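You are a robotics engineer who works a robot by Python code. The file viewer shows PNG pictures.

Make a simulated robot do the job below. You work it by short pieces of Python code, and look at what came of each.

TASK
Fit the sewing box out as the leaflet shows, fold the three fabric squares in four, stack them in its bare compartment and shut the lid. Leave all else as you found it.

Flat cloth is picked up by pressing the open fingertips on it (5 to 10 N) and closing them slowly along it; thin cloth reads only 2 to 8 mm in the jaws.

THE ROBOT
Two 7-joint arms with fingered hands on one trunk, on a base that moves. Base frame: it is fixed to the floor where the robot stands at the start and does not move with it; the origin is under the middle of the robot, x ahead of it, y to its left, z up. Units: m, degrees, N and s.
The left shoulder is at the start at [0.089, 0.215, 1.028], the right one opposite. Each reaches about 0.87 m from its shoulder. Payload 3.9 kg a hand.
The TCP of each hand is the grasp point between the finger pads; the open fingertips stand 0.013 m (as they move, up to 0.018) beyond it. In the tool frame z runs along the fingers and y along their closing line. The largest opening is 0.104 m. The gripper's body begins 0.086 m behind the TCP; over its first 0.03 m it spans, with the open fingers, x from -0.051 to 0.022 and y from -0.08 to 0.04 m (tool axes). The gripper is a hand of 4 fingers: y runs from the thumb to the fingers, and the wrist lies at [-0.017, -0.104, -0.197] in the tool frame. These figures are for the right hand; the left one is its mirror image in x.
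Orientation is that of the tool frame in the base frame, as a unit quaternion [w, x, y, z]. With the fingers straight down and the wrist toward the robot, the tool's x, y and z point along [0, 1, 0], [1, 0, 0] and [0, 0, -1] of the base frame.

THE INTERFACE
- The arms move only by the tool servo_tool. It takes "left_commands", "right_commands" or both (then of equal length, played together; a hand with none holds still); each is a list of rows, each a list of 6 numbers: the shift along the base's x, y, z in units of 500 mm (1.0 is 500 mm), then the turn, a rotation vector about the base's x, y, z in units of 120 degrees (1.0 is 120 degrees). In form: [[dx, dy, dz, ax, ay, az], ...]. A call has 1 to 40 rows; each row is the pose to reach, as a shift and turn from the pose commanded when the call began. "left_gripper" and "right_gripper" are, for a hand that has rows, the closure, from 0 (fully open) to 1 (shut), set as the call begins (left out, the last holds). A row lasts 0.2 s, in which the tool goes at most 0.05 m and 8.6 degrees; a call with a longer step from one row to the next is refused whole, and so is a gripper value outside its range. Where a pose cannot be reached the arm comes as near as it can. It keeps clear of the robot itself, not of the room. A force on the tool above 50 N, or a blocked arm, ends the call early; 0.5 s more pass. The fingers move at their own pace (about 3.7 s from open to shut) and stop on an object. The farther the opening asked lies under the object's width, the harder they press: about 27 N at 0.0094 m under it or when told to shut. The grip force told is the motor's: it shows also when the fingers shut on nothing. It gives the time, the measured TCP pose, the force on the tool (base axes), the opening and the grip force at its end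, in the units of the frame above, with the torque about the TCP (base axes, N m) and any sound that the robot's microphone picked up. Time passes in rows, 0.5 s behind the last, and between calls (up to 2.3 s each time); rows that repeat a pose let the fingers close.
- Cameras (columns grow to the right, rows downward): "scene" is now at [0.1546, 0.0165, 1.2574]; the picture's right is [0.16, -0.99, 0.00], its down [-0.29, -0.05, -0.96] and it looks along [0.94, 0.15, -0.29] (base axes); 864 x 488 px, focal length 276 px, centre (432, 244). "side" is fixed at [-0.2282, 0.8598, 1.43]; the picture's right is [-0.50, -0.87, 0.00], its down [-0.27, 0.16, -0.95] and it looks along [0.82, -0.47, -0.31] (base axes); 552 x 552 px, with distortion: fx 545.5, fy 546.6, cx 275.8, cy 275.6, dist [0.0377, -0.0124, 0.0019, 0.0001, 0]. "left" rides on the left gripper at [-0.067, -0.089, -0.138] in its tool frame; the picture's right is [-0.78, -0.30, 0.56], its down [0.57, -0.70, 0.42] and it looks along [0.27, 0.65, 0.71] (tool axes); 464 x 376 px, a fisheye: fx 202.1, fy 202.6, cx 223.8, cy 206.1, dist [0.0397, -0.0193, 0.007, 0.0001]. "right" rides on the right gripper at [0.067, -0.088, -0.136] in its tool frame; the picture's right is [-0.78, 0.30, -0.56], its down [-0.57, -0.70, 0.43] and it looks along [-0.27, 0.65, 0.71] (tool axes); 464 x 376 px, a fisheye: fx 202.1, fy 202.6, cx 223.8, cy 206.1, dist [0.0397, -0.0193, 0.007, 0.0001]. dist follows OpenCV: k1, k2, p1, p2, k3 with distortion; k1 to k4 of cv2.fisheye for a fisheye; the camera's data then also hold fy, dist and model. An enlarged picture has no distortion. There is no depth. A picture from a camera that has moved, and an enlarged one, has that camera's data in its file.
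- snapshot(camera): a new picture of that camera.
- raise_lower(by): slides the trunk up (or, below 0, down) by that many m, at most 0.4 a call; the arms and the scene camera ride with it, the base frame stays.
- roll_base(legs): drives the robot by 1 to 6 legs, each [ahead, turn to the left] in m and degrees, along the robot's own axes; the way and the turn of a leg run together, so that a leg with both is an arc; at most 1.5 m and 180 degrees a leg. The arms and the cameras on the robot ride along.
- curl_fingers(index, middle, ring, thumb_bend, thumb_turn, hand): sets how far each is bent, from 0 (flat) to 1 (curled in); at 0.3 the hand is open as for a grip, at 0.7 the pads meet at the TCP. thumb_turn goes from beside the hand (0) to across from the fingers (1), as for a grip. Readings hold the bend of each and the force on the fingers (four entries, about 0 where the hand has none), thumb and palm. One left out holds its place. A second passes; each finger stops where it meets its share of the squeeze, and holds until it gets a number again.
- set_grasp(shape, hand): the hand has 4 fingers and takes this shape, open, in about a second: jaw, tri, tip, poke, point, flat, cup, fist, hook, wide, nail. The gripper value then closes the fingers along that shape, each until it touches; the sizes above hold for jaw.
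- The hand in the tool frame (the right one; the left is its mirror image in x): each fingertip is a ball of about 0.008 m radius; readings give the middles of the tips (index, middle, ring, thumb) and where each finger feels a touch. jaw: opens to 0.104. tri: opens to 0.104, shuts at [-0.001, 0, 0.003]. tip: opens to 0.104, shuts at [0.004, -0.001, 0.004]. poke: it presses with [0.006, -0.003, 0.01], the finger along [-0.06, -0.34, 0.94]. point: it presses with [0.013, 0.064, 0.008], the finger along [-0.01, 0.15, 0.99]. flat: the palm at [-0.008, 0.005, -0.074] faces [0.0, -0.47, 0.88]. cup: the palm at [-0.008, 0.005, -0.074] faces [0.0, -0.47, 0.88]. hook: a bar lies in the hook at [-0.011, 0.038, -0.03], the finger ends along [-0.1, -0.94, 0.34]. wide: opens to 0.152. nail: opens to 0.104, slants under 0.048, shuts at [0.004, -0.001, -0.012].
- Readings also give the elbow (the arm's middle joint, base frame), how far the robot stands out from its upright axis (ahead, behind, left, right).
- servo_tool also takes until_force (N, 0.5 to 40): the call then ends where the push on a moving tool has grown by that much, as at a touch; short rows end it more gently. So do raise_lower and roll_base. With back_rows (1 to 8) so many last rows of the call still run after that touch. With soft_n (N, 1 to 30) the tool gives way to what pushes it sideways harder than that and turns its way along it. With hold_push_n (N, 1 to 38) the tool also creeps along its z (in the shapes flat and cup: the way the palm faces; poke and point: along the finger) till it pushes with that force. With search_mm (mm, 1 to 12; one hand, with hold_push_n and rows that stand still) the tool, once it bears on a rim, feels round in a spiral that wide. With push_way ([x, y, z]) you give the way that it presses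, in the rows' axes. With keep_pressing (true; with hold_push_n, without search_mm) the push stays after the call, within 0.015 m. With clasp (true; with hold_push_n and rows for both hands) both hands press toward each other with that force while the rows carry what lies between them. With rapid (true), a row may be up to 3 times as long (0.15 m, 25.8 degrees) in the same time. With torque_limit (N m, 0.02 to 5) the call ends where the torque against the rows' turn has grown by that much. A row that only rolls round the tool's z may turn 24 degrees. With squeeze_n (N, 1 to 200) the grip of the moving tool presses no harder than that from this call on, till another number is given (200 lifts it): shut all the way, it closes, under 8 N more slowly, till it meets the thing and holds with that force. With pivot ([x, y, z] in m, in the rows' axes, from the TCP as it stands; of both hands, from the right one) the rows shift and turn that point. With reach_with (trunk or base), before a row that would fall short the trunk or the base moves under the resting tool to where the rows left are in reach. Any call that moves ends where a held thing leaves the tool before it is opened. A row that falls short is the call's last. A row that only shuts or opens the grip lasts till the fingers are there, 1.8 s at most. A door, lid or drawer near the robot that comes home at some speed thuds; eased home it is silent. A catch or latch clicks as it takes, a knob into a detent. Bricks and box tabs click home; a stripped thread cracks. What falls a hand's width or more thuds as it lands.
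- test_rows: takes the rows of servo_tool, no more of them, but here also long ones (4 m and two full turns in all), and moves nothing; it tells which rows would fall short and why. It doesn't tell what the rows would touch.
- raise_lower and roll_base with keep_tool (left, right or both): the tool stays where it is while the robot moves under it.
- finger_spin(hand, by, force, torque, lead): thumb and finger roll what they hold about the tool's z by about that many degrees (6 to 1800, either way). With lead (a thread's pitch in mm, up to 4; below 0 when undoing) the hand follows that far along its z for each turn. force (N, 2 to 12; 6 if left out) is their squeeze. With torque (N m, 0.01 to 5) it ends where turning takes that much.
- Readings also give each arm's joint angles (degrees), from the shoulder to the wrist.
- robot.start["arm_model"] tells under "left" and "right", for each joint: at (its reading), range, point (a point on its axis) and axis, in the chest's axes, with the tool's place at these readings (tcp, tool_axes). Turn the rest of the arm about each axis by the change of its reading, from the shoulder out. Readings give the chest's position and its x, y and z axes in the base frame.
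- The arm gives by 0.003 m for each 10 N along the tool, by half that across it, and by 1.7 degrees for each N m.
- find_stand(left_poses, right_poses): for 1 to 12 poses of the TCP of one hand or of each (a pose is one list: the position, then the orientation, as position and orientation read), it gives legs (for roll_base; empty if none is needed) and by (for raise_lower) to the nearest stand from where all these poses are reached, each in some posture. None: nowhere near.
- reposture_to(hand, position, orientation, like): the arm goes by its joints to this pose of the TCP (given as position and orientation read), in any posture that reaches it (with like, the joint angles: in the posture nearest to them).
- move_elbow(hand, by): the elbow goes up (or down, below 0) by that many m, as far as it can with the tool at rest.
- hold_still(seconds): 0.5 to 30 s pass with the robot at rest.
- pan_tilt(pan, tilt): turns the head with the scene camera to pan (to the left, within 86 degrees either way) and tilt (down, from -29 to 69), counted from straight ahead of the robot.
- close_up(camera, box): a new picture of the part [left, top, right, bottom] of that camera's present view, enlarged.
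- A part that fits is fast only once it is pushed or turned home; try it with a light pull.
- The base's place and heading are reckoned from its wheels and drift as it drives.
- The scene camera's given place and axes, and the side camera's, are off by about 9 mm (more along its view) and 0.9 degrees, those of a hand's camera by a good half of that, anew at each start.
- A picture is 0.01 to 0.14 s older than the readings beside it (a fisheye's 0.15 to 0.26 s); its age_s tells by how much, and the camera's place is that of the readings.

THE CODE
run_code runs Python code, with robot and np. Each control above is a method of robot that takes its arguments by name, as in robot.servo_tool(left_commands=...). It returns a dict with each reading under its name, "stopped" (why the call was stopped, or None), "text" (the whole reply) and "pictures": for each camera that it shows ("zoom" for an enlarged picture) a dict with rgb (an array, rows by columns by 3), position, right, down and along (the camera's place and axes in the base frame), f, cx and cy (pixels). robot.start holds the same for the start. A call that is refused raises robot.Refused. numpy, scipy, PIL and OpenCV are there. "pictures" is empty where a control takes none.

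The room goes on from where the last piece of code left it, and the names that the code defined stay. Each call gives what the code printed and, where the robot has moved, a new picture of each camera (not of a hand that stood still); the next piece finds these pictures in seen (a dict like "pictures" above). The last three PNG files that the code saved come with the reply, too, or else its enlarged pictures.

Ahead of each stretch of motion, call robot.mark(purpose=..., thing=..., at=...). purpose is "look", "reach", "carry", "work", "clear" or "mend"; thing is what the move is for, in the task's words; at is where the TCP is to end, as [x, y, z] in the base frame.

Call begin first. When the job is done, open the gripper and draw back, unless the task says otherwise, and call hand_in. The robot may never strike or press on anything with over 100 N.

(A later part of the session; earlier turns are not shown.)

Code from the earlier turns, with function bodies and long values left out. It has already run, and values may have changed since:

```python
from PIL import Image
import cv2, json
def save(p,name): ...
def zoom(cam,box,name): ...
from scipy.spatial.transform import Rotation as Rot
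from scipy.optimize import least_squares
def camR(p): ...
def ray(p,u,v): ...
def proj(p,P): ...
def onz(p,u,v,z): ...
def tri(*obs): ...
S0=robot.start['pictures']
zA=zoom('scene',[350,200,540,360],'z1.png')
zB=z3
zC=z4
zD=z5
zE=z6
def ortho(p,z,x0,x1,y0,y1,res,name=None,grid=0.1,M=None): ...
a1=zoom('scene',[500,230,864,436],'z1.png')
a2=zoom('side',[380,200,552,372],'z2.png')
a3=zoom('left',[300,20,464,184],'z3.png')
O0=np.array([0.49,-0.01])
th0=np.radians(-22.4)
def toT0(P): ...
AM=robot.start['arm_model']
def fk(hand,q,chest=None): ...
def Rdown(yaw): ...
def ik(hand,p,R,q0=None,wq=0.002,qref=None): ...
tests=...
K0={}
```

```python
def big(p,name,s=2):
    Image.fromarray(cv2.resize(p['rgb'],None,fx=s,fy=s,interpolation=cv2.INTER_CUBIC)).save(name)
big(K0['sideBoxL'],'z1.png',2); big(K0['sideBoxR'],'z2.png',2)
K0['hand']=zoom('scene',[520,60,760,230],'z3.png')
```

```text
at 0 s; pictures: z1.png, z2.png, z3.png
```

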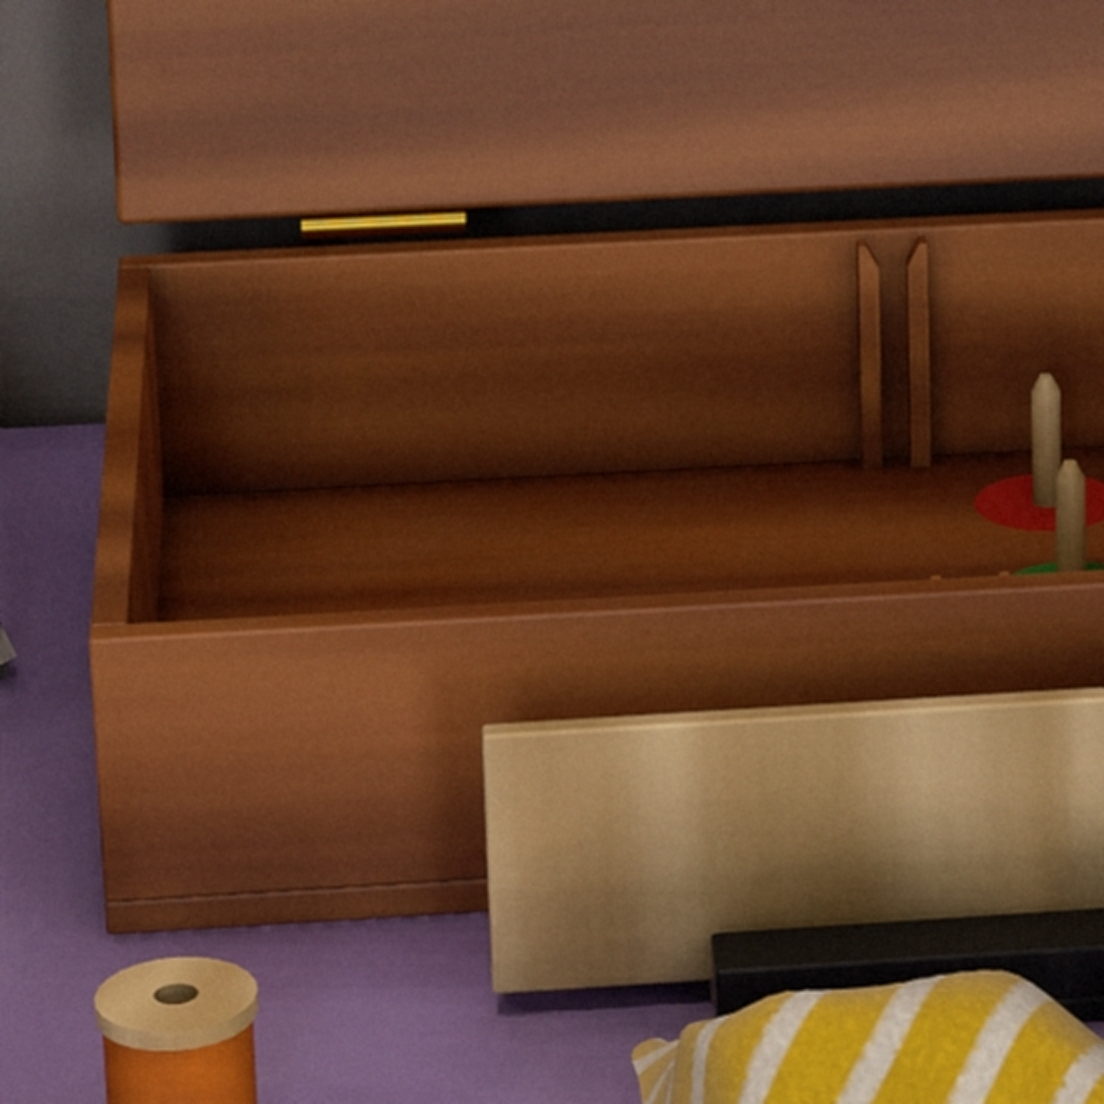

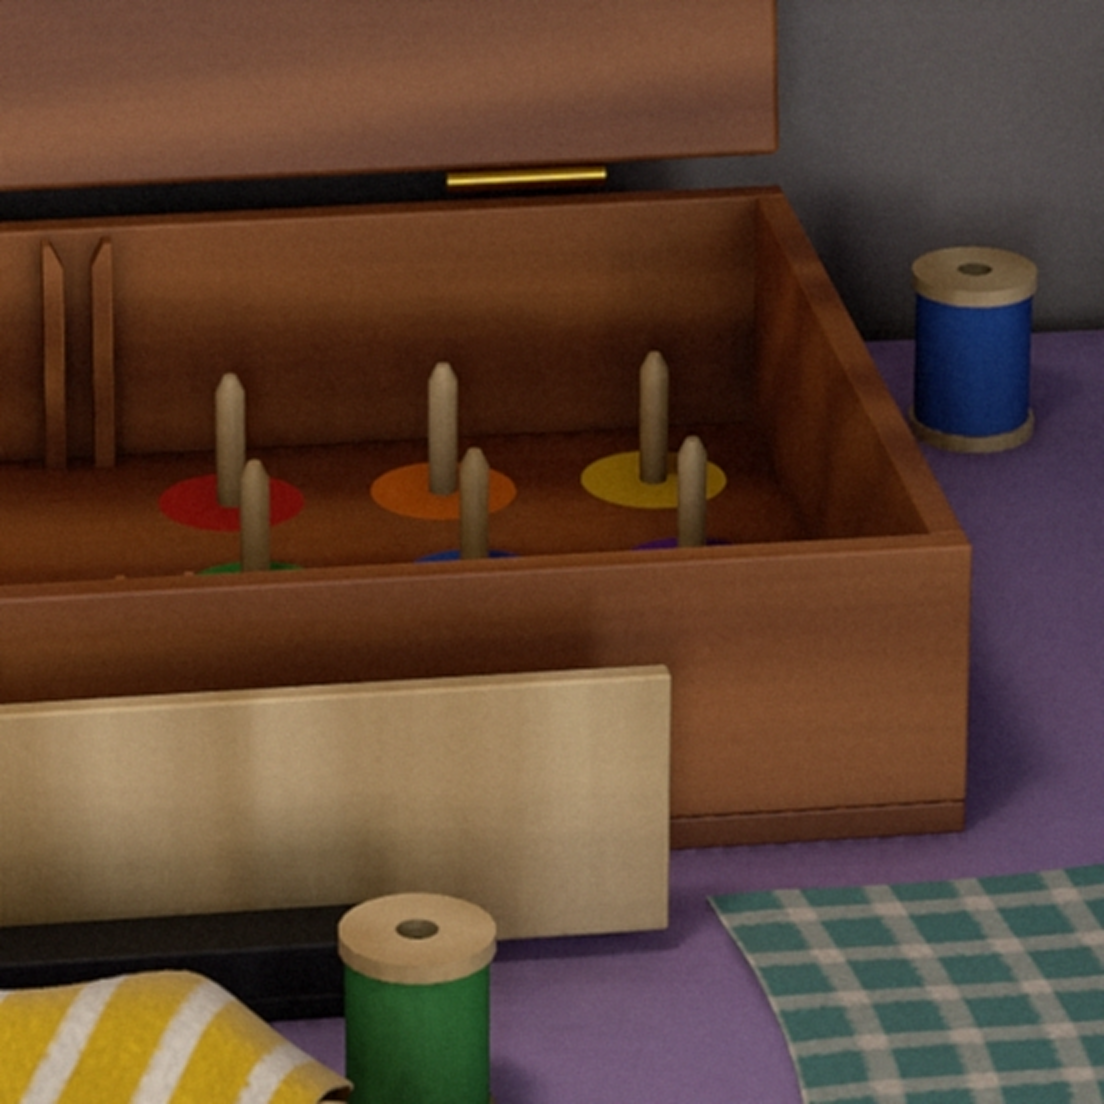

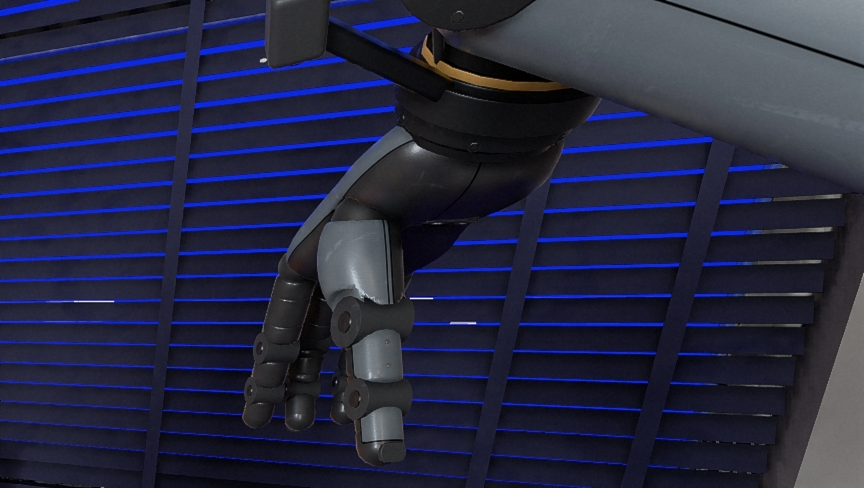

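```python
h2=lambda d:{k:((v[0]+.5)/2-.5,(v[1]+.5)/2-.5) for k,v in d.items()}
OBS0=[('scene',K0['sceneBox'],dict(pR=(529,190),pO=(603,209),pY=(682,228),pG=(482,223),pB=(559,243),pP=(640,264),FR=(592,333),FL=(49,178),BR=(771,176),BL=(285,69),FRb=(588,463),FLb=(57,284),dTL=(87,249),dTR=(405,347),dBR=(406,457),dBL=(92,346),green=(214,416),blue=(851,234),cBL=(453,451),rbL=(497,124),rbR=(518,128),rfL=(301,244),rfR=(322,251))),
('scene',zB,dict(orange=(462,77),tape=(508,332),cFL=(559,476),yellow=(80,76),red=(133,128))),
('scene',zA,dict(purple=(680,313),tabBR=(743,338),lidTL=(303,24),lidTR=(558,45))),
('side',K0['sideBoxL'],h2(dict(pR=(1045,374),pG=(1070,460),FL=(90,638),BL=(120,257),FLb=(107,933),dTL=(483,735),dBL=(494,993),orange=(176,994),rbL=(862,242),rbR=(922,239),rfL=(935,577),rfR=(1004,573)))),
('side',K0['sideBoxR'],h2(dict(pO=(443,363),pY=(655,351),pB=(474,448),pP=(692,436),FR=(970,546),BR=(779,186),FRb=(963,829),dTR=(670,673),dBR=(667,927),green=(417,929),blue=(974,269),cBL=(709,898)))),
('side',zC,dict(tape=(360,426),cFL=(479,477))),
('left',K0['leftBox'],dict(pR=(169,163),pO=(237,129),pY=(309,93),pG=(174,216),pB=(245,184),pP=(320,149),FR=(402,242),FRb=(432,314),dTR=(281,361),dBR=(319,418),cBL=(338,383),rbL=(100,138),rbR=(116,128),rfL=(110,350),rfR=(129,342))),
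('left',zD,dict(green=(138,301),blue=(212,128),purple=(282,93),tape=(146,385),cFL=(201,404),tabBR=(309,78))),
('right',K0['rightBox'],dict(pR=(289,152),pO=(329,204),pY=(369,257),pG=(226,158),pB=(268,213),pP=(311,269),FR=(183,323),FRb=(165,389),BR=(447,265),cBL=(68,326),dTR=(24,250),dBR=(22,311),rbL=(297,83),rbR=(309,98),rfL=(22,91),rfR=(35,110))),
('right',zE,dict(orange=(186,281),green=(240,352),blue=(394,384),purple=(415,409),tape=(148,367),FL=(243,272),cFL=(149,410),lidTL=(355,197),lidTR=(437,304),yellow=(15,177),red=(26,218))),
]
def adj(p,x):
    "x: 3 shift, 3 rot in the camera's own axes"
    C=camR(p).T; q=dict(p); q['position']=np.array(p['position'])+C@x[:3]; C2=C@Rot.from_rotvec(x[3:6]).as_matrix()
    q['right'],q['down'],q['along']=C2.T; return q
SIG={'scene':[.005,.005,.009]+[np.radians(.6)]*3,'side':[.005,.005,.009]+[np.radians(.6)]*3,'left':[.004]*3+[np.radians(.45)]*3,'right':[.004]*3+[np.radians(.45)]*3}
def BA0(OBS):
    cams=list(SIG); names=sorted({k for _,_,d in OBS for k in d if sum(k in dd for _,_,dd in OBS)>1})
    P0=np.array([tri(*[(p,*d[k]) for _,p,d in OBS if k in d])[0] for k in names])
    def f(x):
        r=[]; P=x[24:].reshape(-1,3)
        for c,p,d in OBS:
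            i=cams.index(c); q=adj(p,x[6*i:6*i+6]); ks=[k for k in d if k in names]
            r.append(((proj(q,P[[names.index(k) for k in ks]])-np.array([d[k] for k in ks]))/1.0).ravel())
        for i,c in enumerate(cams): r.append(x[6*i:6*i+6]/SIG[c])
        return np.concatenate(r)
    s=least_squares(f,np.r_[np.zeros(24),P0.ravel()],loss='soft_l1',x_scale=0.01)
    return {c:s.x[6*i:6*i+6] for i,c in enumerate(cams)},dict(zip(names,s.x[24:].reshape(-1,3))),s
CAL0,PT0,s=BA0(OBS0)
print(np.sqrt(np.mean(s.fun**2)),np.abs(s.fun).max())
for c,x in CAL0.items(): print(c,x[:3]*1000,np.degrees(x[3:]))
ev=PT0['FL']-PT0['FR']; ev[2]=0; ev/=np.linalg.norm(ev); eu=np.array([ev[1],-ev[0],0]); print('box heading',np.degrees(np.arctan2(eu[1],eu[0])))
for k,P in PT0.items(): d=P-PT0['FR']; print(k,P,'box',np.array([d@eu,d@ev,P[2]]))
```

```text
0.7802593732204288 4.413104772671375
scene [ 1.015   9.7972 -3.1445] [ 1.2494 -0.7181 -0.0661]
side [-0.4169 -1.8591  4.5954] [-0.0289  0.0734 -0.3854]
left [-3.8968 -1.513   7.1768] [-0.8953 -0.2867 -0.106 ]
right [  0.8818   3.138  -10.8858] [-0.402   0.2962  0.0297]
box heading -22.116880389602958
BL [1.2149 0.3465 0.8398] box [0.2246 0.3692 0.8398]
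BR [1.0771 0.0044 0.8418] box [0.2257 0.0003 0.8418]
FL [1.007  0.4314 0.8403] box [-0.      0.3695  0.8403]
FLb [1.006  0.4314 0.7708] box [-0.001   0.3691  0.7708]
FR [0.8679 0.089  0.8427] box [0.     0.     0.8427]
FRb [0.8669 0.0895 0.7737] box [-0.0012  0.      0.7737]
blue [ 1.0582 -0.0432  0.8168] box [ 0.2261 -0.0509  0.8168]
cBL [0.865  0.1574 0.7742] box [-0.0284  0.0622  0.7742]
cFL [0.6173 0.266  0.774 ] box [-0.2988  0.0696  0.774 ]
dBL [0.9266 0.3749 0.7784] box [-0.0533  0.287   0.7784]
dBR [0.8496 0.1781 0.7789] box [-0.0505  0.0756  0.7789]
dTL [0.9289 0.3746 0.8369] box [-0.051   0.2875  0.8369]
dTR [0.8503 0.178  0.8388] box [-0.0498  0.0758  0.8388]
green [0.8106 0.2622 0.817 ] box [-0.1183  0.1389  0.817 ]
lidTL [1.2667 0.3303 1.0824] box [0.2786 0.3737 1.0824]
lidTR [ 1.1402 -0.0128  1.0829] box [0.2906 0.0082 1.0829]
orange [0.8915 0.4575 0.8156] box [-0.1169  0.3503  0.8156]
pB [1.0233 0.1249 0.8147] box [0.1305 0.0917 0.8147]
pG [1.0437 0.1738 0.8142] box [0.1309 0.1448 0.8142]
pO [1.0746 0.1041 0.8143] box [0.1858 0.0918 0.8143]
pP [1.0036 0.0758 0.815 ] box [0.1307 0.0389 0.815 ]
pR [1.095  0.1532 0.8139] box [0.1862 0.1449 0.8139]
pY [1.0545 0.055  0.8149] box [0.1856 0.0387 0.8149]
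purple [ 1.0062 -0.1521  0.8194] box [ 0.2189 -0.1713  0.8194]
rbL [1.1387 0.1812 0.839 ] box [0.2162 0.1873 0.839 ]
rbR [1.134  0.1669 0.8388] box [0.2172 0.1724 0.8388]
red [0.794  0.6262 0.8181] box [-0.2707  0.4698  0.8181]
rfL [0.9489 0.2585 0.8395] box [0.0112 0.1875 0.8395]
rfR [0.9426 0.2449 0.8398] box [0.0105 0.1725 0.8398]
tabBR [ 1.0441 -0.2287  0.7748] box [ 0.2829 -0.228   0.7748]
tape [0.6801 0.3209 0.7965] box [-0.2613  0.1441  0.7965]
yellow [0.8541 0.7173 0.8148] box [-0.2493  0.5768  0.8148]
at 0 s; pictures: none, as the robot has not moved
```

```python
def roll(legs,s=(0.0032,0.0003,0.)):
    x,y,h=s; h=np.radians(h)
    for a,t in legs:
        t=np.radians(t); c=a*np.sinc(t/2/np.pi); x+=c*np.cos(h+t/2); y+=c*np.sin(h+t/2); h+=t
    return np.array([x,y,np.degrees(h)])
goal=np.array([0.322,0.298,-22.1])
mk=lambda x:[[0.06,x[0]],[x[1],0],[0.06,goal[2]-x[0]],[0.06,0]]
s=least_squares(lambda x:(roll(mk(x))-goal)[:2],[55,.3]); legs=[[round(float(a),3),round(float(t),1)] for a,t in mk(s.x)]
print(legs,roll(legs))
robot.mark(purpose='reach',thing='sewing box',at=[0.895,0.352,1.185])
r=robot.roll_base(legs=legs); print(r['text'])
robot.mark(purpose='look',thing='sewing box',at=list(r['left_position']))
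r=robot.pan_tilt(pan=12,tilt=45); print(r['stopped'],r['head pan, tilt'])
```

```text
[[0.06, 59.5], [0.318, 0.0], [0.06, -81.6], [0.06, 0.0]] [  0.3221   0.2978 -22.1   ]
clock: 9.4
left_position: [0.8859, 0.3721, 1.1858]
left_orientation: [-0.003, 0.826, 0.564, 0.0]
left_ft_force: [-0.4, -0.1, 0.0]
left_wrist_torque: [0.02, -0.07, 0.02]
left_finger_gap: 0.1036
left_grasp_force: 0.1
left_shape: jaw
left_bend: [0.3, 0.3, 0.3, 0.3, 0.98]
left_finger forces: [0.0, 0.0, 0.0, 0.0, 0.0, 0.0]
left_fingertips: [[-0.0123, 0.0592, 0.0031], [0.0107, 0.0597, 0.0037], [0.0349, 0.0593, -0.0002], [-0.0002, -0.0605, 0.0017]]
left_joint angles: [108.4, 88.1, -56.6, 104.7, 99.3, -98.5, 44.3]
left_elbow: [0.662, 0.66, 1.1571]
right_position: [0.8011, -0.0499, 1.1981]
right_orientation: [0.002, 0.823, 0.568, 0.0]
right_ft_force: [-0.6, 0.4, -0.5]
right_wrist_torque: [-0.05, -0.13, -0.03]
right_finger_gap: 0.1036
right_grasp_force: 0.1
right_shape: jaw
right_bend: [0.3, 0.3, 0.3, 0.3, 0.98]
right_finger forces: [0.0, 0.0, 0.0, 0.0, 0.1, 0.1]
right_fingertips: [[0.0122, 0.0585, 0.0028], [-0.0108, 0.0605, 0.0041], [-0.0353, 0.06, 0.0], [0.0004, -0.0596, 0.0011]]
right_joint angles: [113.0, 65.1, -61.1, 88.9, 90.1, -98.4, 49.5]
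right_elbow: [0.4421, -0.1421, 1.18]
trunk travel left (down, up): [-0.455, 0.485]
robot x, y, heading: [0.316, 0.3051, -21.3]
stands out: [0.66, 0.24, 0.52, 0.45]
chest position: [0.3145, 0.3085, 1.0022]
chest axes: [[0.933, -0.3599, 0.0015], [0.3599, 0.933, 0.0001], [-0.0014, 0.0004, 1.0]]
head pan, tilt: [9.0, 16.9]
None [12.1, 45.0]
at 11 s; pictures: scene, right, left, side
```

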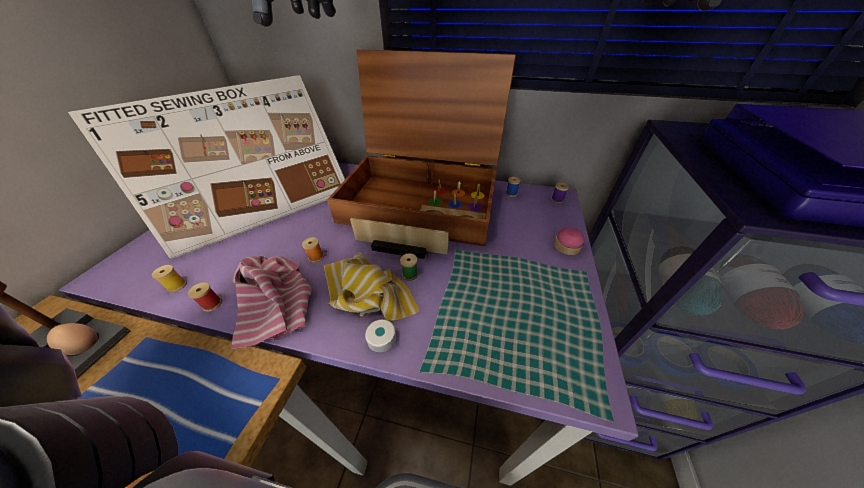

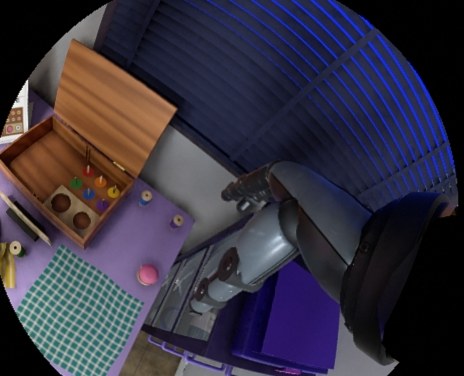

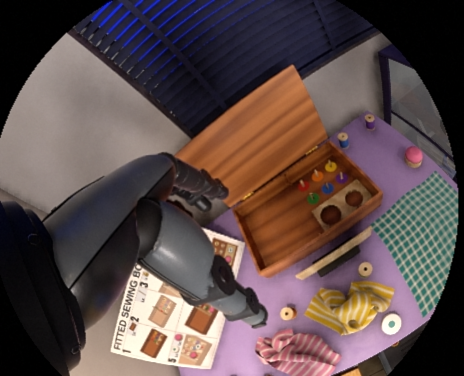

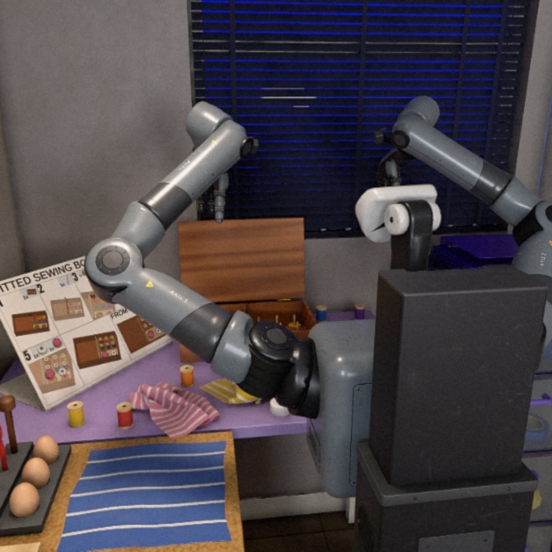

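```python
ST=r
S1=dict(seen)
K1={}
K1['sBox']=zoom('scene',[385,150,529,231],'z1.png')
K1['sDiv']=zoom('scene',[325,195,469,276],'z2.png')
K1['lBox']=zoom('left',[290,150,390,250],'t.png'); big(K1['lBox'],'z3.png',2)
```

```text
at 11 s; pictures: z2.png, t.png, z3.png
```

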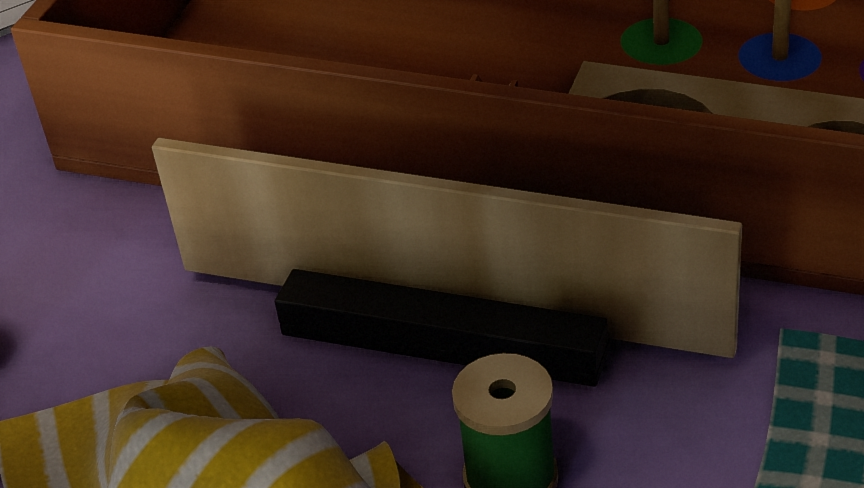

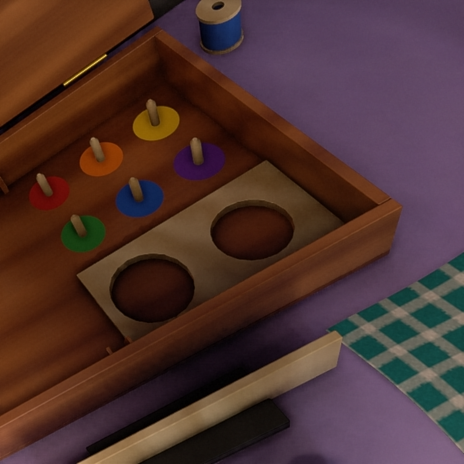

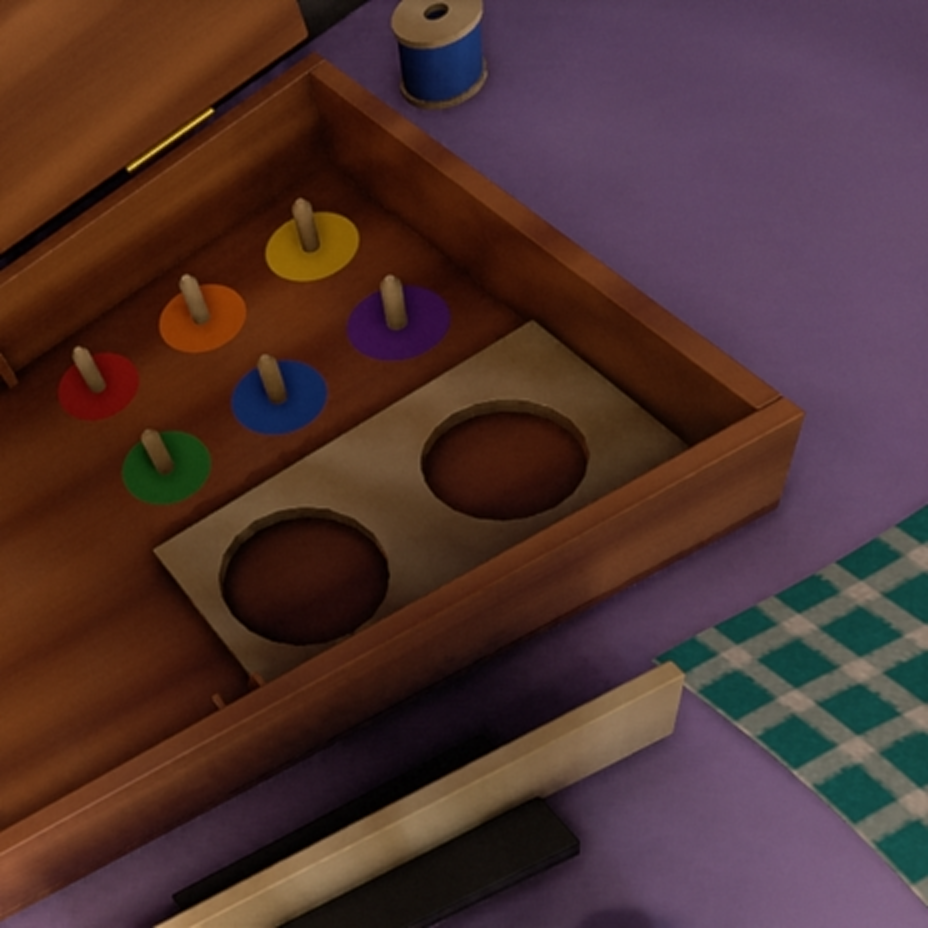

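```python
K1['rBox']=zoom('right',[35,135,145,245],'t.png'); big(K1['rBox'],'z1.png',2)
K1['lDiv']=zoom('left',[275,215,405,345],'t.png'); big(K1['lDiv'],'z2.png',2)
K1['rR']=zoom('right',[95,180,205,290],'t.png'); big(K1['rR'],'z3.png',2)
```

```text
at 11 s; pictures: z2.png, t.png, z3.png
```

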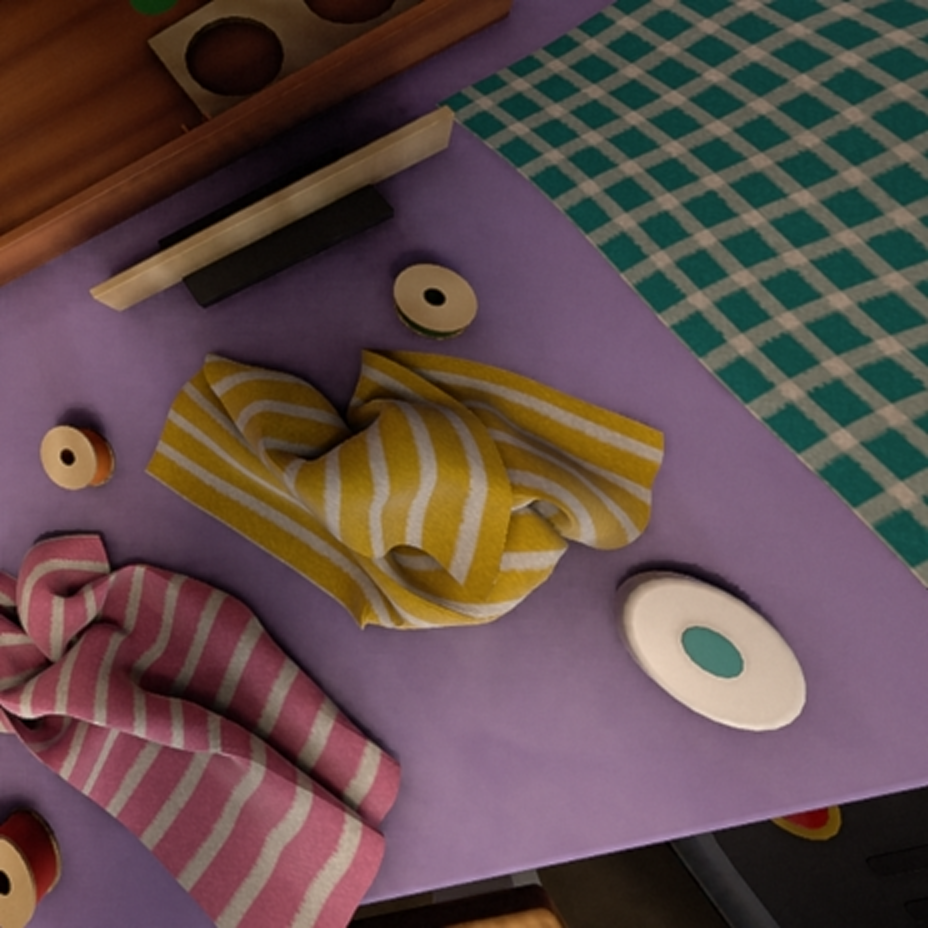

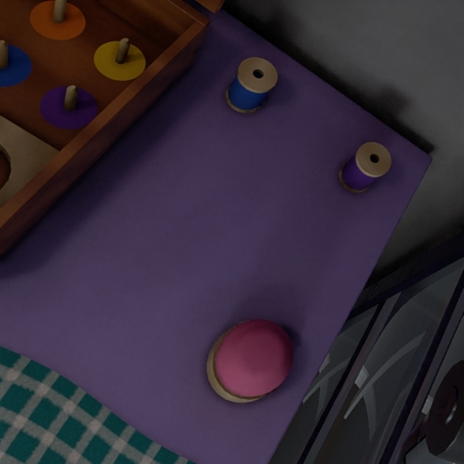

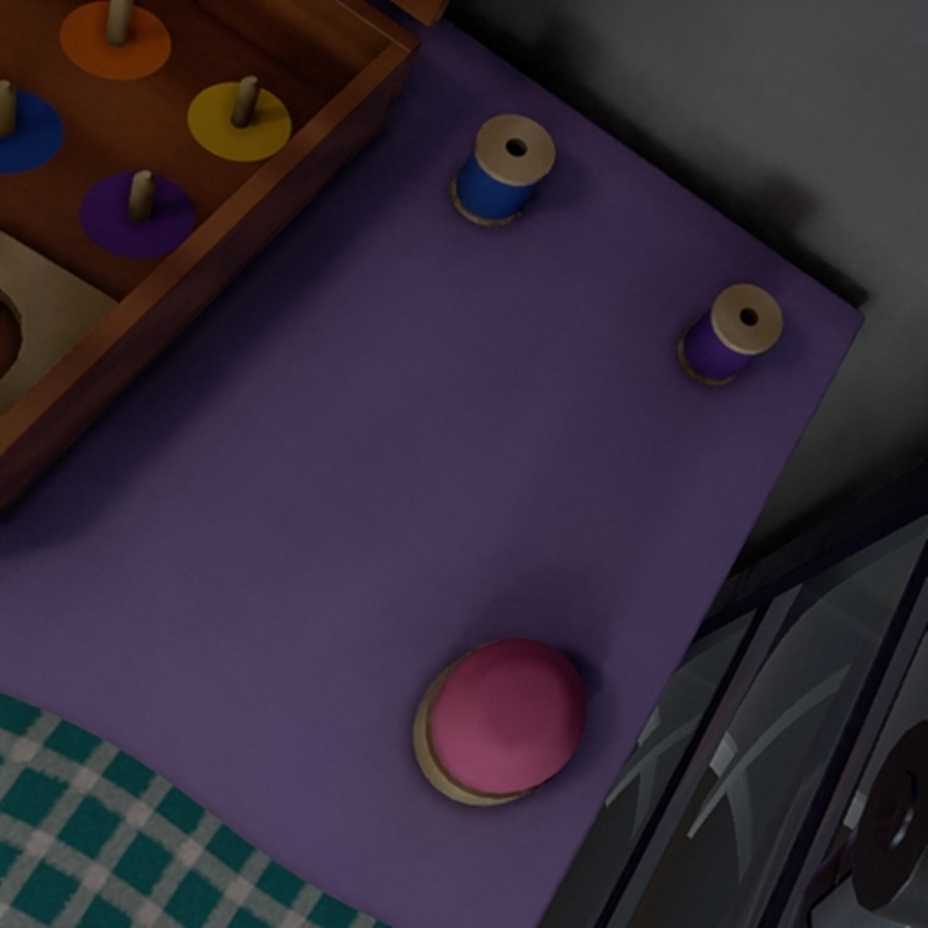

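```python
K1['sL']=zoom('scene',[145,225,325,327],'z1.png')
K1['sR']=zoom('scene',[470,170,630,260],'z2.png')
K1['sT']=zoom('scene',[295,240,505,380],'z3.png')
```

```text
at 11 s; pictures: z1.png, z2.png, z3.png
```

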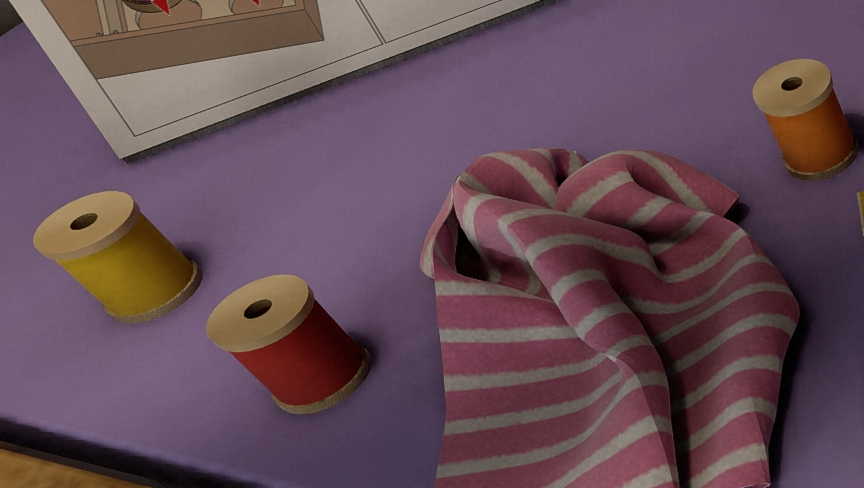

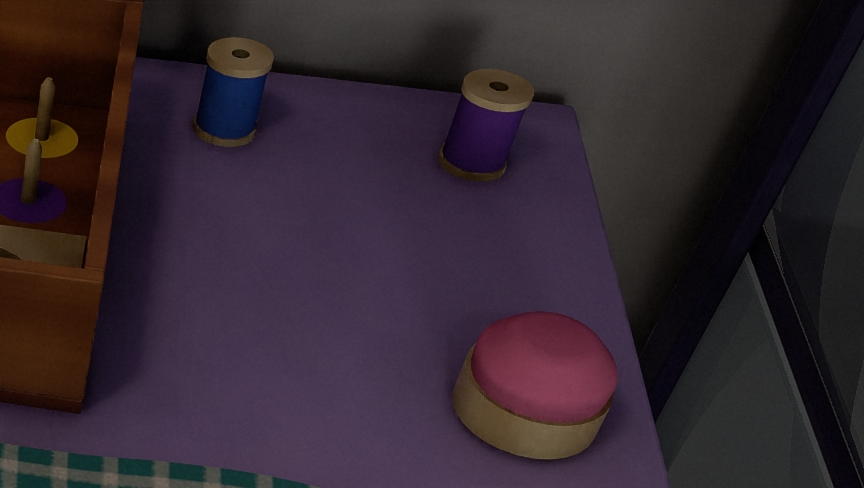

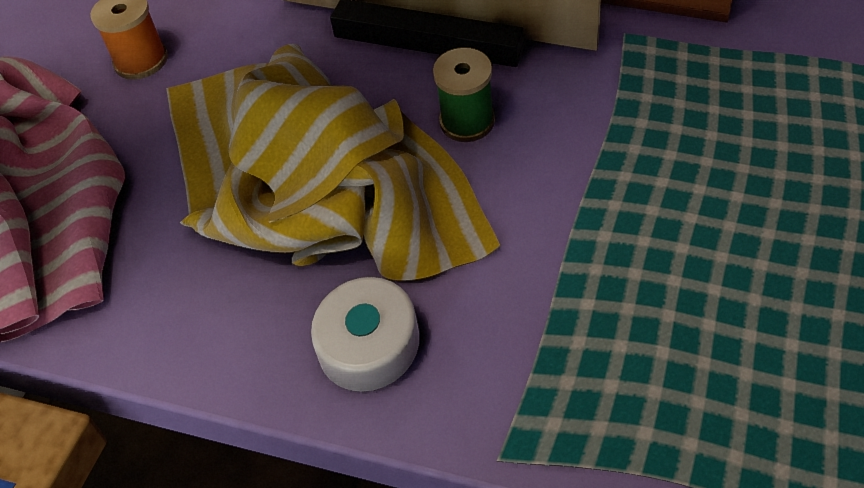

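```python
def show(p,name,s=1,gam=1.0):
    im=(255*(p['rgb']/255.)**gam).astype(np.uint8)
    if s!=1: im=cv2.resize(im,None,fx=s,fy=s,interpolation=cv2.INTER_CUBIC)
    Image.fromarray(im).save(name)
def zm(cam,box,name,s=1,gam=0.75):
    p=robot.close_up(camera=cam,box=[float(b) for b in box])['pictures']['zoom']; p['cam']=cam; show(p,name,s,gam); return p
show(K1['sBox'],'z1.png',1,.7); show(K1['rBox'],'z2.png',2,.7)
```

```text
at 11 s; pictures: z1.png, z2.png
```

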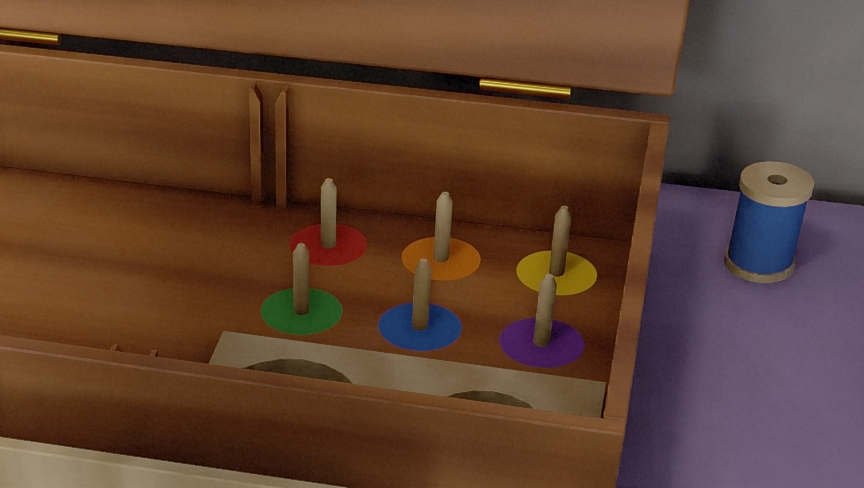

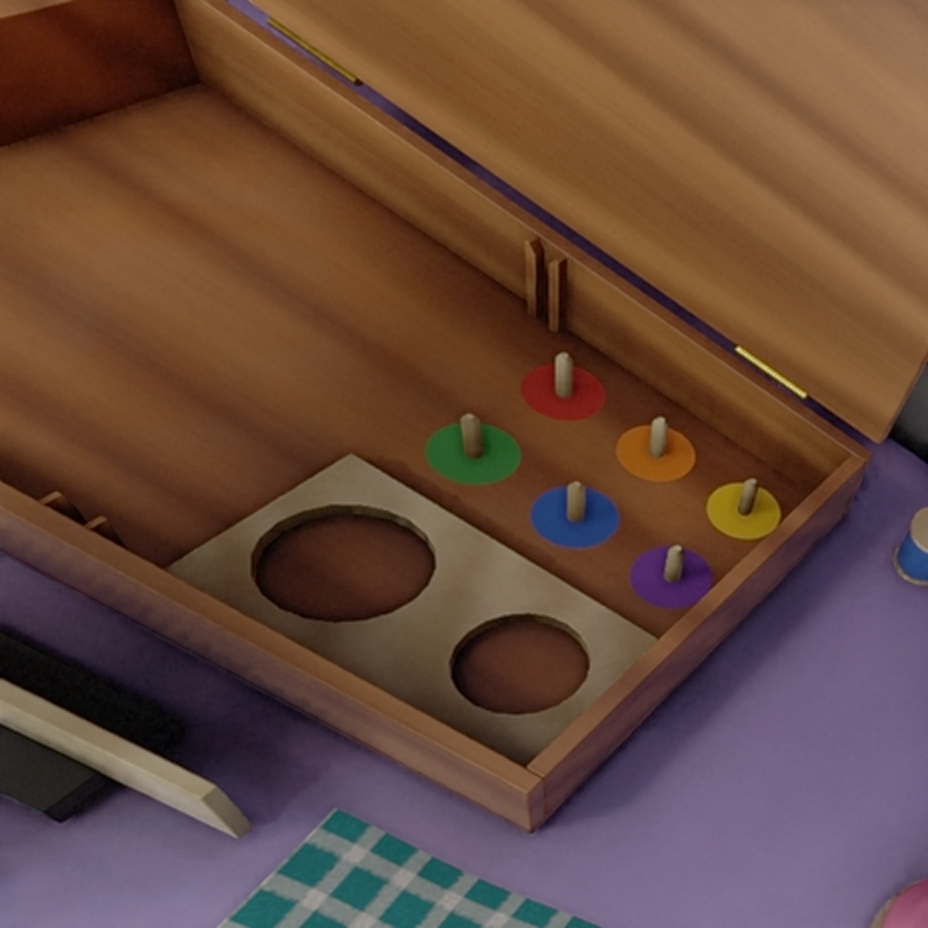

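```python
OBS1=[('scene',K1['sBox'],dict(pR=(329,180),pO=(445,193),pY=(564,207),pG=(301,244),pB=(424,260),pP=(549,276),BR=(669,117),FR=(624,431),blue=(777,180),rbL=(252,86),rbR=(286,89),rfL=(114,346),rfR=(155,352),plBL=(223,331),dR=(328,244),dO=(441,258),dY=(556,273),dG=(302,311),dB=(420,327),dP=(541,342))),
('scene',K1['sDiv'],dict(FL=(14,30),FLb=(55,168),dTL=(152,148),dTR=(739,232),dBR=(734,358),dBL=(185,269),green=(502,389),cBL=(781,328),plBL=(583,61))),
('left',K1['lBox'],h2(dict(pR=(80,350),pO=(187,278),pY=(301,201),pG=(150,433),pB=(266,358),pP=(391,279),BR=(319,53),FR=(803,413),FRb=(778,505),blue=(436,11),dTR=(684,676),dBR=(674,733),cBL=(652,660),plBL=(153,551),dR=(98,385),dO=(203,318),dY=(312,246),dG=(166,467),dB=(279,396),dP=(399,321)))),
('left',K1['lDiv'],h2(dict(green=(434,297),orange=(67,457),tape=(712,652),dTR=(454,113),dBR=(449,145),dTL=(96,298),dBL=(120,311),cBL=(439,105),plBL=(147,42)))),
('right',K1['rBox'],h2(dict(pR=(564,356),pO=(660,421),pY=(752,482),pG=(469,418),pB=(576,486),pP=(677,549),BR=(871,454),FR=(529,795),FRb=(531,832),dTR=(201,798),dBR=(237,838),cBL=(335,809),plBL=(351,453),dR=(563,391),dO=(656,453),dY=(743,510),dG=(473,453),dB=(575,516),dP=(671,576)))),
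('right',K1['rR'],h2(dict(blue=(516,147),purple=(749,317),tabBR=(864,320),BR=(421,42),pY=(250,79),pP=(145,175)))),
('scene',K1['sL'],dict(yellow=(84,222),red=(258,309),orange=(791,83))),
('scene',K1['sR'],dict(blue=(240,54),purple=(499,86),tabBR=(577,106),FRb=(82,412))),
('scene',K1['sT'],dict(green=(462,69),tape=(362,320),cBL=(625,33),cFL=(497,460)))]
def moved(p,d,c=np.array([0.8,0.2,0])):
    R=Rot.from_rotvec([d[3],d[4],d[2]]).as_matrix(); q=dict(p); q['position']=R@(p['position']-c)+c+[d[0],d[1],0]
    for k in('right','down','along'): q[k]=R@p[k]
    return q
def BA(OBSall):
    cams=list(SIG); names=sorted({k for _,_,_,d in OBSall for k in d if sum(k in dd for _,_,_,dd in OBSall)>1})
    P0=np.array([tri(*[(adj(p,CAL0[c]),*d[k]) for _,c,p,d in OBSall if k in d])[0] for k in names]); n0=29
    def f(x):
        r=[]; P=x[n0:].reshape(-1,3)
        for e,c,p,d in OBSall:
            i=cams.index(c); q=adj(p,x[6*i:6*i+6]); ks=[k for k in d if k in names]
            if e==0: q=moved(q,x[24:29])
            r.append(((proj(q,P[[names.index(k) for k in ks]])-np.array([d[k] for k in ks]))/1.2).ravel())
        for i,c in enumerate(cams): r.append(x[6*i:6*i+6]/SIG[c])
        r.append(x[24:29]/[.02,.02,.02,.001,.001])
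        g=lambda k:P[names.index(k)]
        for grp in (['pR','pO','pY','pG','pB','pP'],['FR','FL','BR','BL'],['dR','dO','dY','dG','dB','dP'],['red','orange','yellow','green','blue','purple'],['FRb','FLb','tabBR']):
            z=np.array([g(k)[2] for k in grp]); r.append((z-z.mean())/0.0004)
        for k in 'ROYGBP': r.append((g('p'+k)-g('d'+k))[:2]/0.0004)
        return np.concatenate(r)
    s=least_squares(f,np.r_[np.concatenate([CAL0[c] for c in cams]),np.zeros(5),P0.ravel()],loss='soft_l1',f_scale=2,x_scale=0.01)
    return {c:s.x[6*i:6*i+6] for i,c in enumerate(cams)},dict(zip(names,s.x[n0:].reshape(-1,3))),s
OBSall=[(0,)+o for o in OBS0]+[(1,)+o for o in OBS1]
CAL,PT,s=BA(OBSall); DR0=s.x[24:29]
print(np.sqrt(np.mean(s.fun**2)),np.abs(s.fun).max(),s.x[24:29])
for c,x in CAL.items(): print(c,x[:3]*1000,np.degrees(x[3:]))
ev=PT['FL']-PT['FR']+PT['BL']-PT['BR']; ev[2]=0; ev/=np.linalg.norm(ev); eu=np.array([ev[1],-ev[0],0]); print('box heading',np.degrees(np.arctan2(eu[1],eu[0])))
for k,P in PT.items(): d=P-PT['FR']; print(k,P,'box',np.array([d@eu,d@ev,P[2]]))
```

```text
0.6134995072273736 3.6713314228829574 [-0.0056  0.0057 -0.0008 -0.0005 -0.0005]
scene [ 1.2946  7.9679 -5.5682] [ 1.6466 -0.7513  0.0439]
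side [ 1.7411 -1.7085  1.5128] [ 0.2549 -0.1407 -0.0162]
left [-5.5303 -0.4293  5.8925] [-0.4159 -0.6808 -0.1701]
right [  4.3247   3.1526 -13.0642] [0.041  0.3775 0.2651]
box heading -21.972249797188983
BL [1.2161 0.3547 0.8479] box [0.2275 0.3699 0.8479]
BR [1.0779 0.0112 0.8478] box [ 0.2279 -0.0003  0.8478]
FL [1.0054 0.4398 0.8477] box [0.0004 0.37   0.8477]
FLb [1.0052 0.4407 0.7786] box [-0.0002  0.3708  0.7786]
FR [0.8666 0.0967 0.848 ] box [0.    0.    0.848]
FRb [0.8662 0.0969 0.7786] box [-0.0004 -0.      0.7786]
blue [ 1.0601 -0.0369  0.822 ] box [ 0.2294 -0.0516  0.822 ]
cBL [0.8655 0.165  0.7788] box [-0.0266  0.0629  0.7788]
cFL [0.6155 0.2747 0.7775] box [-0.2994  0.0711  0.7775]
dB [1.0241 0.1321 0.7867] box [0.1328 0.0918 0.7867]
dBL [0.9268 0.3834 0.7845] box [-0.0514  0.2883  0.7845]
dBR [0.8484 0.1862 0.7842] box [-0.0504  0.0761  0.7842]
dG [1.0442 0.1813 0.7867] box [0.133  0.1449 0.7867]
dO [1.0755 0.1114 0.7867] box [0.1882 0.0917 0.7867]
dP [1.0043 0.083  0.7868] box [0.1328 0.0388 0.7868]
dR [1.0957 0.1607 0.7867] box [0.1885 0.145  0.7867]
dTL [0.9269 0.3832 0.8436] box [-0.0513  0.2882  0.8436]
dTR [0.8488 0.186  0.8439] box [-0.0499  0.0761  0.8439]
dY [1.0555 0.0623 0.7866] box [0.188  0.0387 0.7866]
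green [0.8097 0.2703 0.8221] box [-0.1177  0.1396  0.8221]
lidTL [1.2657 0.3379 1.0925] box [0.2799 0.3729 1.0925]
lidTR [ 1.1357 -0.0071  1.0915] box [0.2884 0.0044 1.0915]
orange [0.8903 0.4665 0.8223] box [-0.1164  0.3518  0.8223]
pB [1.0241 0.1322 0.8206] box [0.1327 0.0918 0.8206]
pG [1.0442 0.1814 0.8206] box [0.133  0.145  0.8206]
pO [1.0754 0.1114 0.8206] box [0.1882 0.0917 0.8206]
pP [1.0042 0.083  0.8205] box [0.1327 0.0387 0.8205]
pR [1.0956 0.1606 0.8205] box [0.1885 0.1449 0.8205]
pY [1.0555 0.0622 0.8206] box [0.188  0.0387 0.8206]
plBL [1.0221 0.2188 0.7954] box [0.0985 0.1714 0.7954]
purple [ 1.0107 -0.148   0.8222] box [ 0.2252 -0.173   0.8222]
rbL [1.1394 0.1889 0.8463] box [0.2185 0.1875 0.8463]
rbR [1.1347 0.1744 0.8461] box [0.2195 0.1723 0.8461]
red [0.7957 0.6395 0.8222] box [-0.2688  0.4768  0.8222]
rfL [0.9483 0.2667 0.8457] box [0.0121 0.1881 0.8457]
rfR [0.9418 0.2526 0.846 ] box [0.0114 0.1727 0.846 ]
tabBR [ 1.0491 -0.2256  0.7787] box [ 0.2898 -0.2307  0.7787]
tape [0.6783 0.3295 0.8008] box [-0.2618  0.1453  0.8008]
yellow [0.8522 0.7269 0.8221] box [-0.2491  0.579   0.8221]
at 11 s; pictures: none, as the robot has not moved
```

```python
from scipy.spatial.transform import Slerp
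from scipy.ndimage import gaussian_filter1d
BO=np.array([PT['FR'][0],PT['FR'][1],0.]); BR_=np.stack([eu,ev,[0,0,1.]],1)
def W(p): return np.asarray(p,float)@BR_.T+BO
def B(P): return (np.asarray(P,float)-BO)@BR_
LM={k:B(P) for k,P in PT.items()}
def ori(yaw,pitch=0,roll=0):
    "box frame; pitch>0: fingers point ahead along tool y; roll about tool y"
    return Rdown(yaw)@Rot.from_rotvec([-np.radians(pitch),0,0]).as_matrix()@Rot.from_rotvec([0,np.radians(roll),0]).as_matrix()
def qR(q): return Rot.from_quat([q[1],q[2],q[3],q[0]]).as_matrix()
def meas(h,r=None):
    r=r or ST; return B(r[h+'_position']),BR_.T@qR(r[h+'_orientation'])
CMDW={h:(np.array(ST[h+'_position']),qR(ST[h+'_orientation'])) for h in('left','right')}
def cmd(h): return B(CMDW[h][0]),BR_.T@CMDW[h][1]
def dense(h,wps,blend=0.02):
    P=[cmd(h)]+[(np.array(p,float),R) for p,R in wps]; ps=[];Rs=[]
    for (a,Ra),(b,Rb) in zip(P[:-1],P[1:]):
        rv=Rot.from_matrix(Rb@Ra.T).as_rotvec(); n=max(2,int(max(np.linalg.norm(b-a),np.linalg.norm(rv)*0.33)/0.001))
        t=np.arange(n)/n; ps.append(a+np.outer(t,b-a)); Rs.append((Rot.from_rotvec(np.outer(t,rv))*Rot.from_matrix(Ra)).as_quat())
    ps=np.vstack(ps+[P[-1][0][None]]); q=np.vstack(Rs+[Rot.from_matrix(P[-1][1]).as_quat()[None]])
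    for i in range(1,len(q)):
        if q[i]@q[i-1]<0: q[i]*=-1
    X=np.hstack([ps,q])
    if blend>0 and len(wps)>1:
        s=blend*1000/2; m=min(int(4*s)+1,len(X)-1)
        Xp=np.vstack([2*X[0]-X[m:0:-1],X,2*X[-1]-X[-2:-m-2:-1]]); X=gaussian_filter1d(Xp,s,axis=0,mode='nearest')[m:-m]
        X[-1]=np.r_[ps[-1],q[-1]]
    return X
def timelaw(n,ease=0.3):
    t=(np.arange(400)+.5)/400; v=np.clip(np.minimum(t,1-t)/ease,0,1) if ease else np.ones(400); v=0.15+0.85*v*v*(3-2*v); c=np.r_[0,np.cumsum(v)]; c/=c[-1]
    return np.interp(np.arange(1,n+1)/n,np.linspace(0,1,401),c)
def plan(paths,step=0.04,blend=0.02,ease=0.25,n=None):
    D={h:dense(h,w,blend) for h,w in paths.items()}
    L=max(len(X)-1 for X in D.values())*0.001
    if n is None:
        n=1
        while np.diff(np.r_[0,timelaw(n,ease)]).max()*L>step: n+=1
    s=timelaw(n,ease); out={}
    for h,X in D.items():
        Y=np.stack([np.interp(s*(len(X)-1),np.arange(len(X)),X[:,j]) for j in range(7)],1)
        out[h]=[(y[:3],Rot.from_quat(y[3:]).as_matrix()) for y in Y]
    return out
def torows(h,poses):
    p0,R0=CMDW[h]
    return [[float(a) for a in np.r_[(W(p)-p0)/0.5,Rot.from_matrix(BR_@R@R0.T).as_rotvec()/np.radians(120)]] for p,R in poses]
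def test(paths,**k):
    pl=plan(paths,**k); r=robot.test_rows(**{h+'_commands':torows(h,P) for h,P in pl.items()}); print(len(next(iter(pl.values()))),'rows:',r['text'][:900]); return r
def rep(r,hs=('left','right')):
    print('t',r['clock'],'stopped',r['stopped'],'chest',B(r['chest position']))
    for h in hs:
        p,R=meas(h,r); c=cmd(h)
        print(' ',h,'p',p,'yaw %.1f'%np.degrees(np.arctan2(R[1,1],R[0,1])),'z',R[:,2].round(3),'off',((p-c[0])*1000).round(1),'F',(np.array(r[h+'_ft_force'])@BR_).round(1),'gap',r[h+'_finger_gap'],'grip',r[h+'_grasp_force'],'ff',r[h+'_finger forces'],'\n    q',r[h+'_joint angles'],'elbow',B(r[h+'_elbow']).round(2))
    keys=set(robot.start.keys())
    for ln in r['text'].split('\n'):
        if ln.split(':')[0] not in keys and not ln.startswith('at '): print('  >>',ln)
def play(pl,hold=0,pre=0,grip=None,resync=False,quiet=False,**k):
    global ST
    pl={h:[cmd(h)]*pre+list(P)+[P[-1]]*hold for h,P in pl.items()}
    a={h+'_commands':torows(h,P) for h,P in pl.items()}
    for h,g in (grip or {}).items(): a[h+'_gripper']=float(g)
    r=robot.servo_tool(**a,**k); ST=r
    for h,P in pl.items():
        CMDW[h]=(W(P[-1][0]),BR_@P[-1][1])
        e=np.linalg.norm(CMDW[h][0]-r[h+'_position'])
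        if r['stopped'] or resync or e>0.006:
            if not quiet: print('  resync',h,'was off',(meas(h)[0]-cmd(h)[0]).round(4))
            CMDW[h]=(np.array(r[h+'_position']),CMDW[h][1] if Rot.from_matrix(CMDW[h][1].T@qR(r[h+'_orientation'])).magnitude()<0.02 else qR(r[h+'_orientation']))
    if not quiet: rep(r,list(pl))
    return r
def go(paths,step=0.04,blend=0.02,ease=0.25,n=None,**k): return play(plan(paths,step,blend,ease,n),**k)
def mark(purpose,thing,p): robot.mark(purpose=purpose,thing=thing,at=[float(x) for x in W(p)])
def G(gap): return float(np.clip(1-gap/0.104,0,1))
print(cmd('left'),cmd('right')[0])
test({'left':[([-0.048,0.182,0.88],ori(0.4))]})
test({'left':[([-0.048,0.182,0.834],ori(0.4)),([-0.048,0.182,0.93],ori(0)),([0.114,0.18,0.92],ori(-90)),([0.114,0.18,0.835],ori(-90))]},step=0.045)
```

```text
(array([-0.0835,  0.2629,  1.1846]), array([[-0.0109,  0.9999, -0.0078],
       [ 0.9999,  0.0109,  0.0028],
       [ 0.0029, -0.0077, -1.    ]])) [-0.0042 -0.1605  1.1969]
11 rows: every row is in reach
left fingertips at the last pose, as now bent (base frame): [[0.941, 0.251, 0.877], [0.95, 0.272, 0.876], [0.959, 0.294, 0.88], [0.834, 0.305, 0.879]]
30 rows: every row is in reach
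left fingertips at the last pose, as now bent (base frame): [[1.006, 0.171, 0.832], [1.027, 0.161, 0.831], [1.05, 0.152, 0.835], [1.062, 0.277, 0.834]]
at 11 s; pictures: scene, side
```

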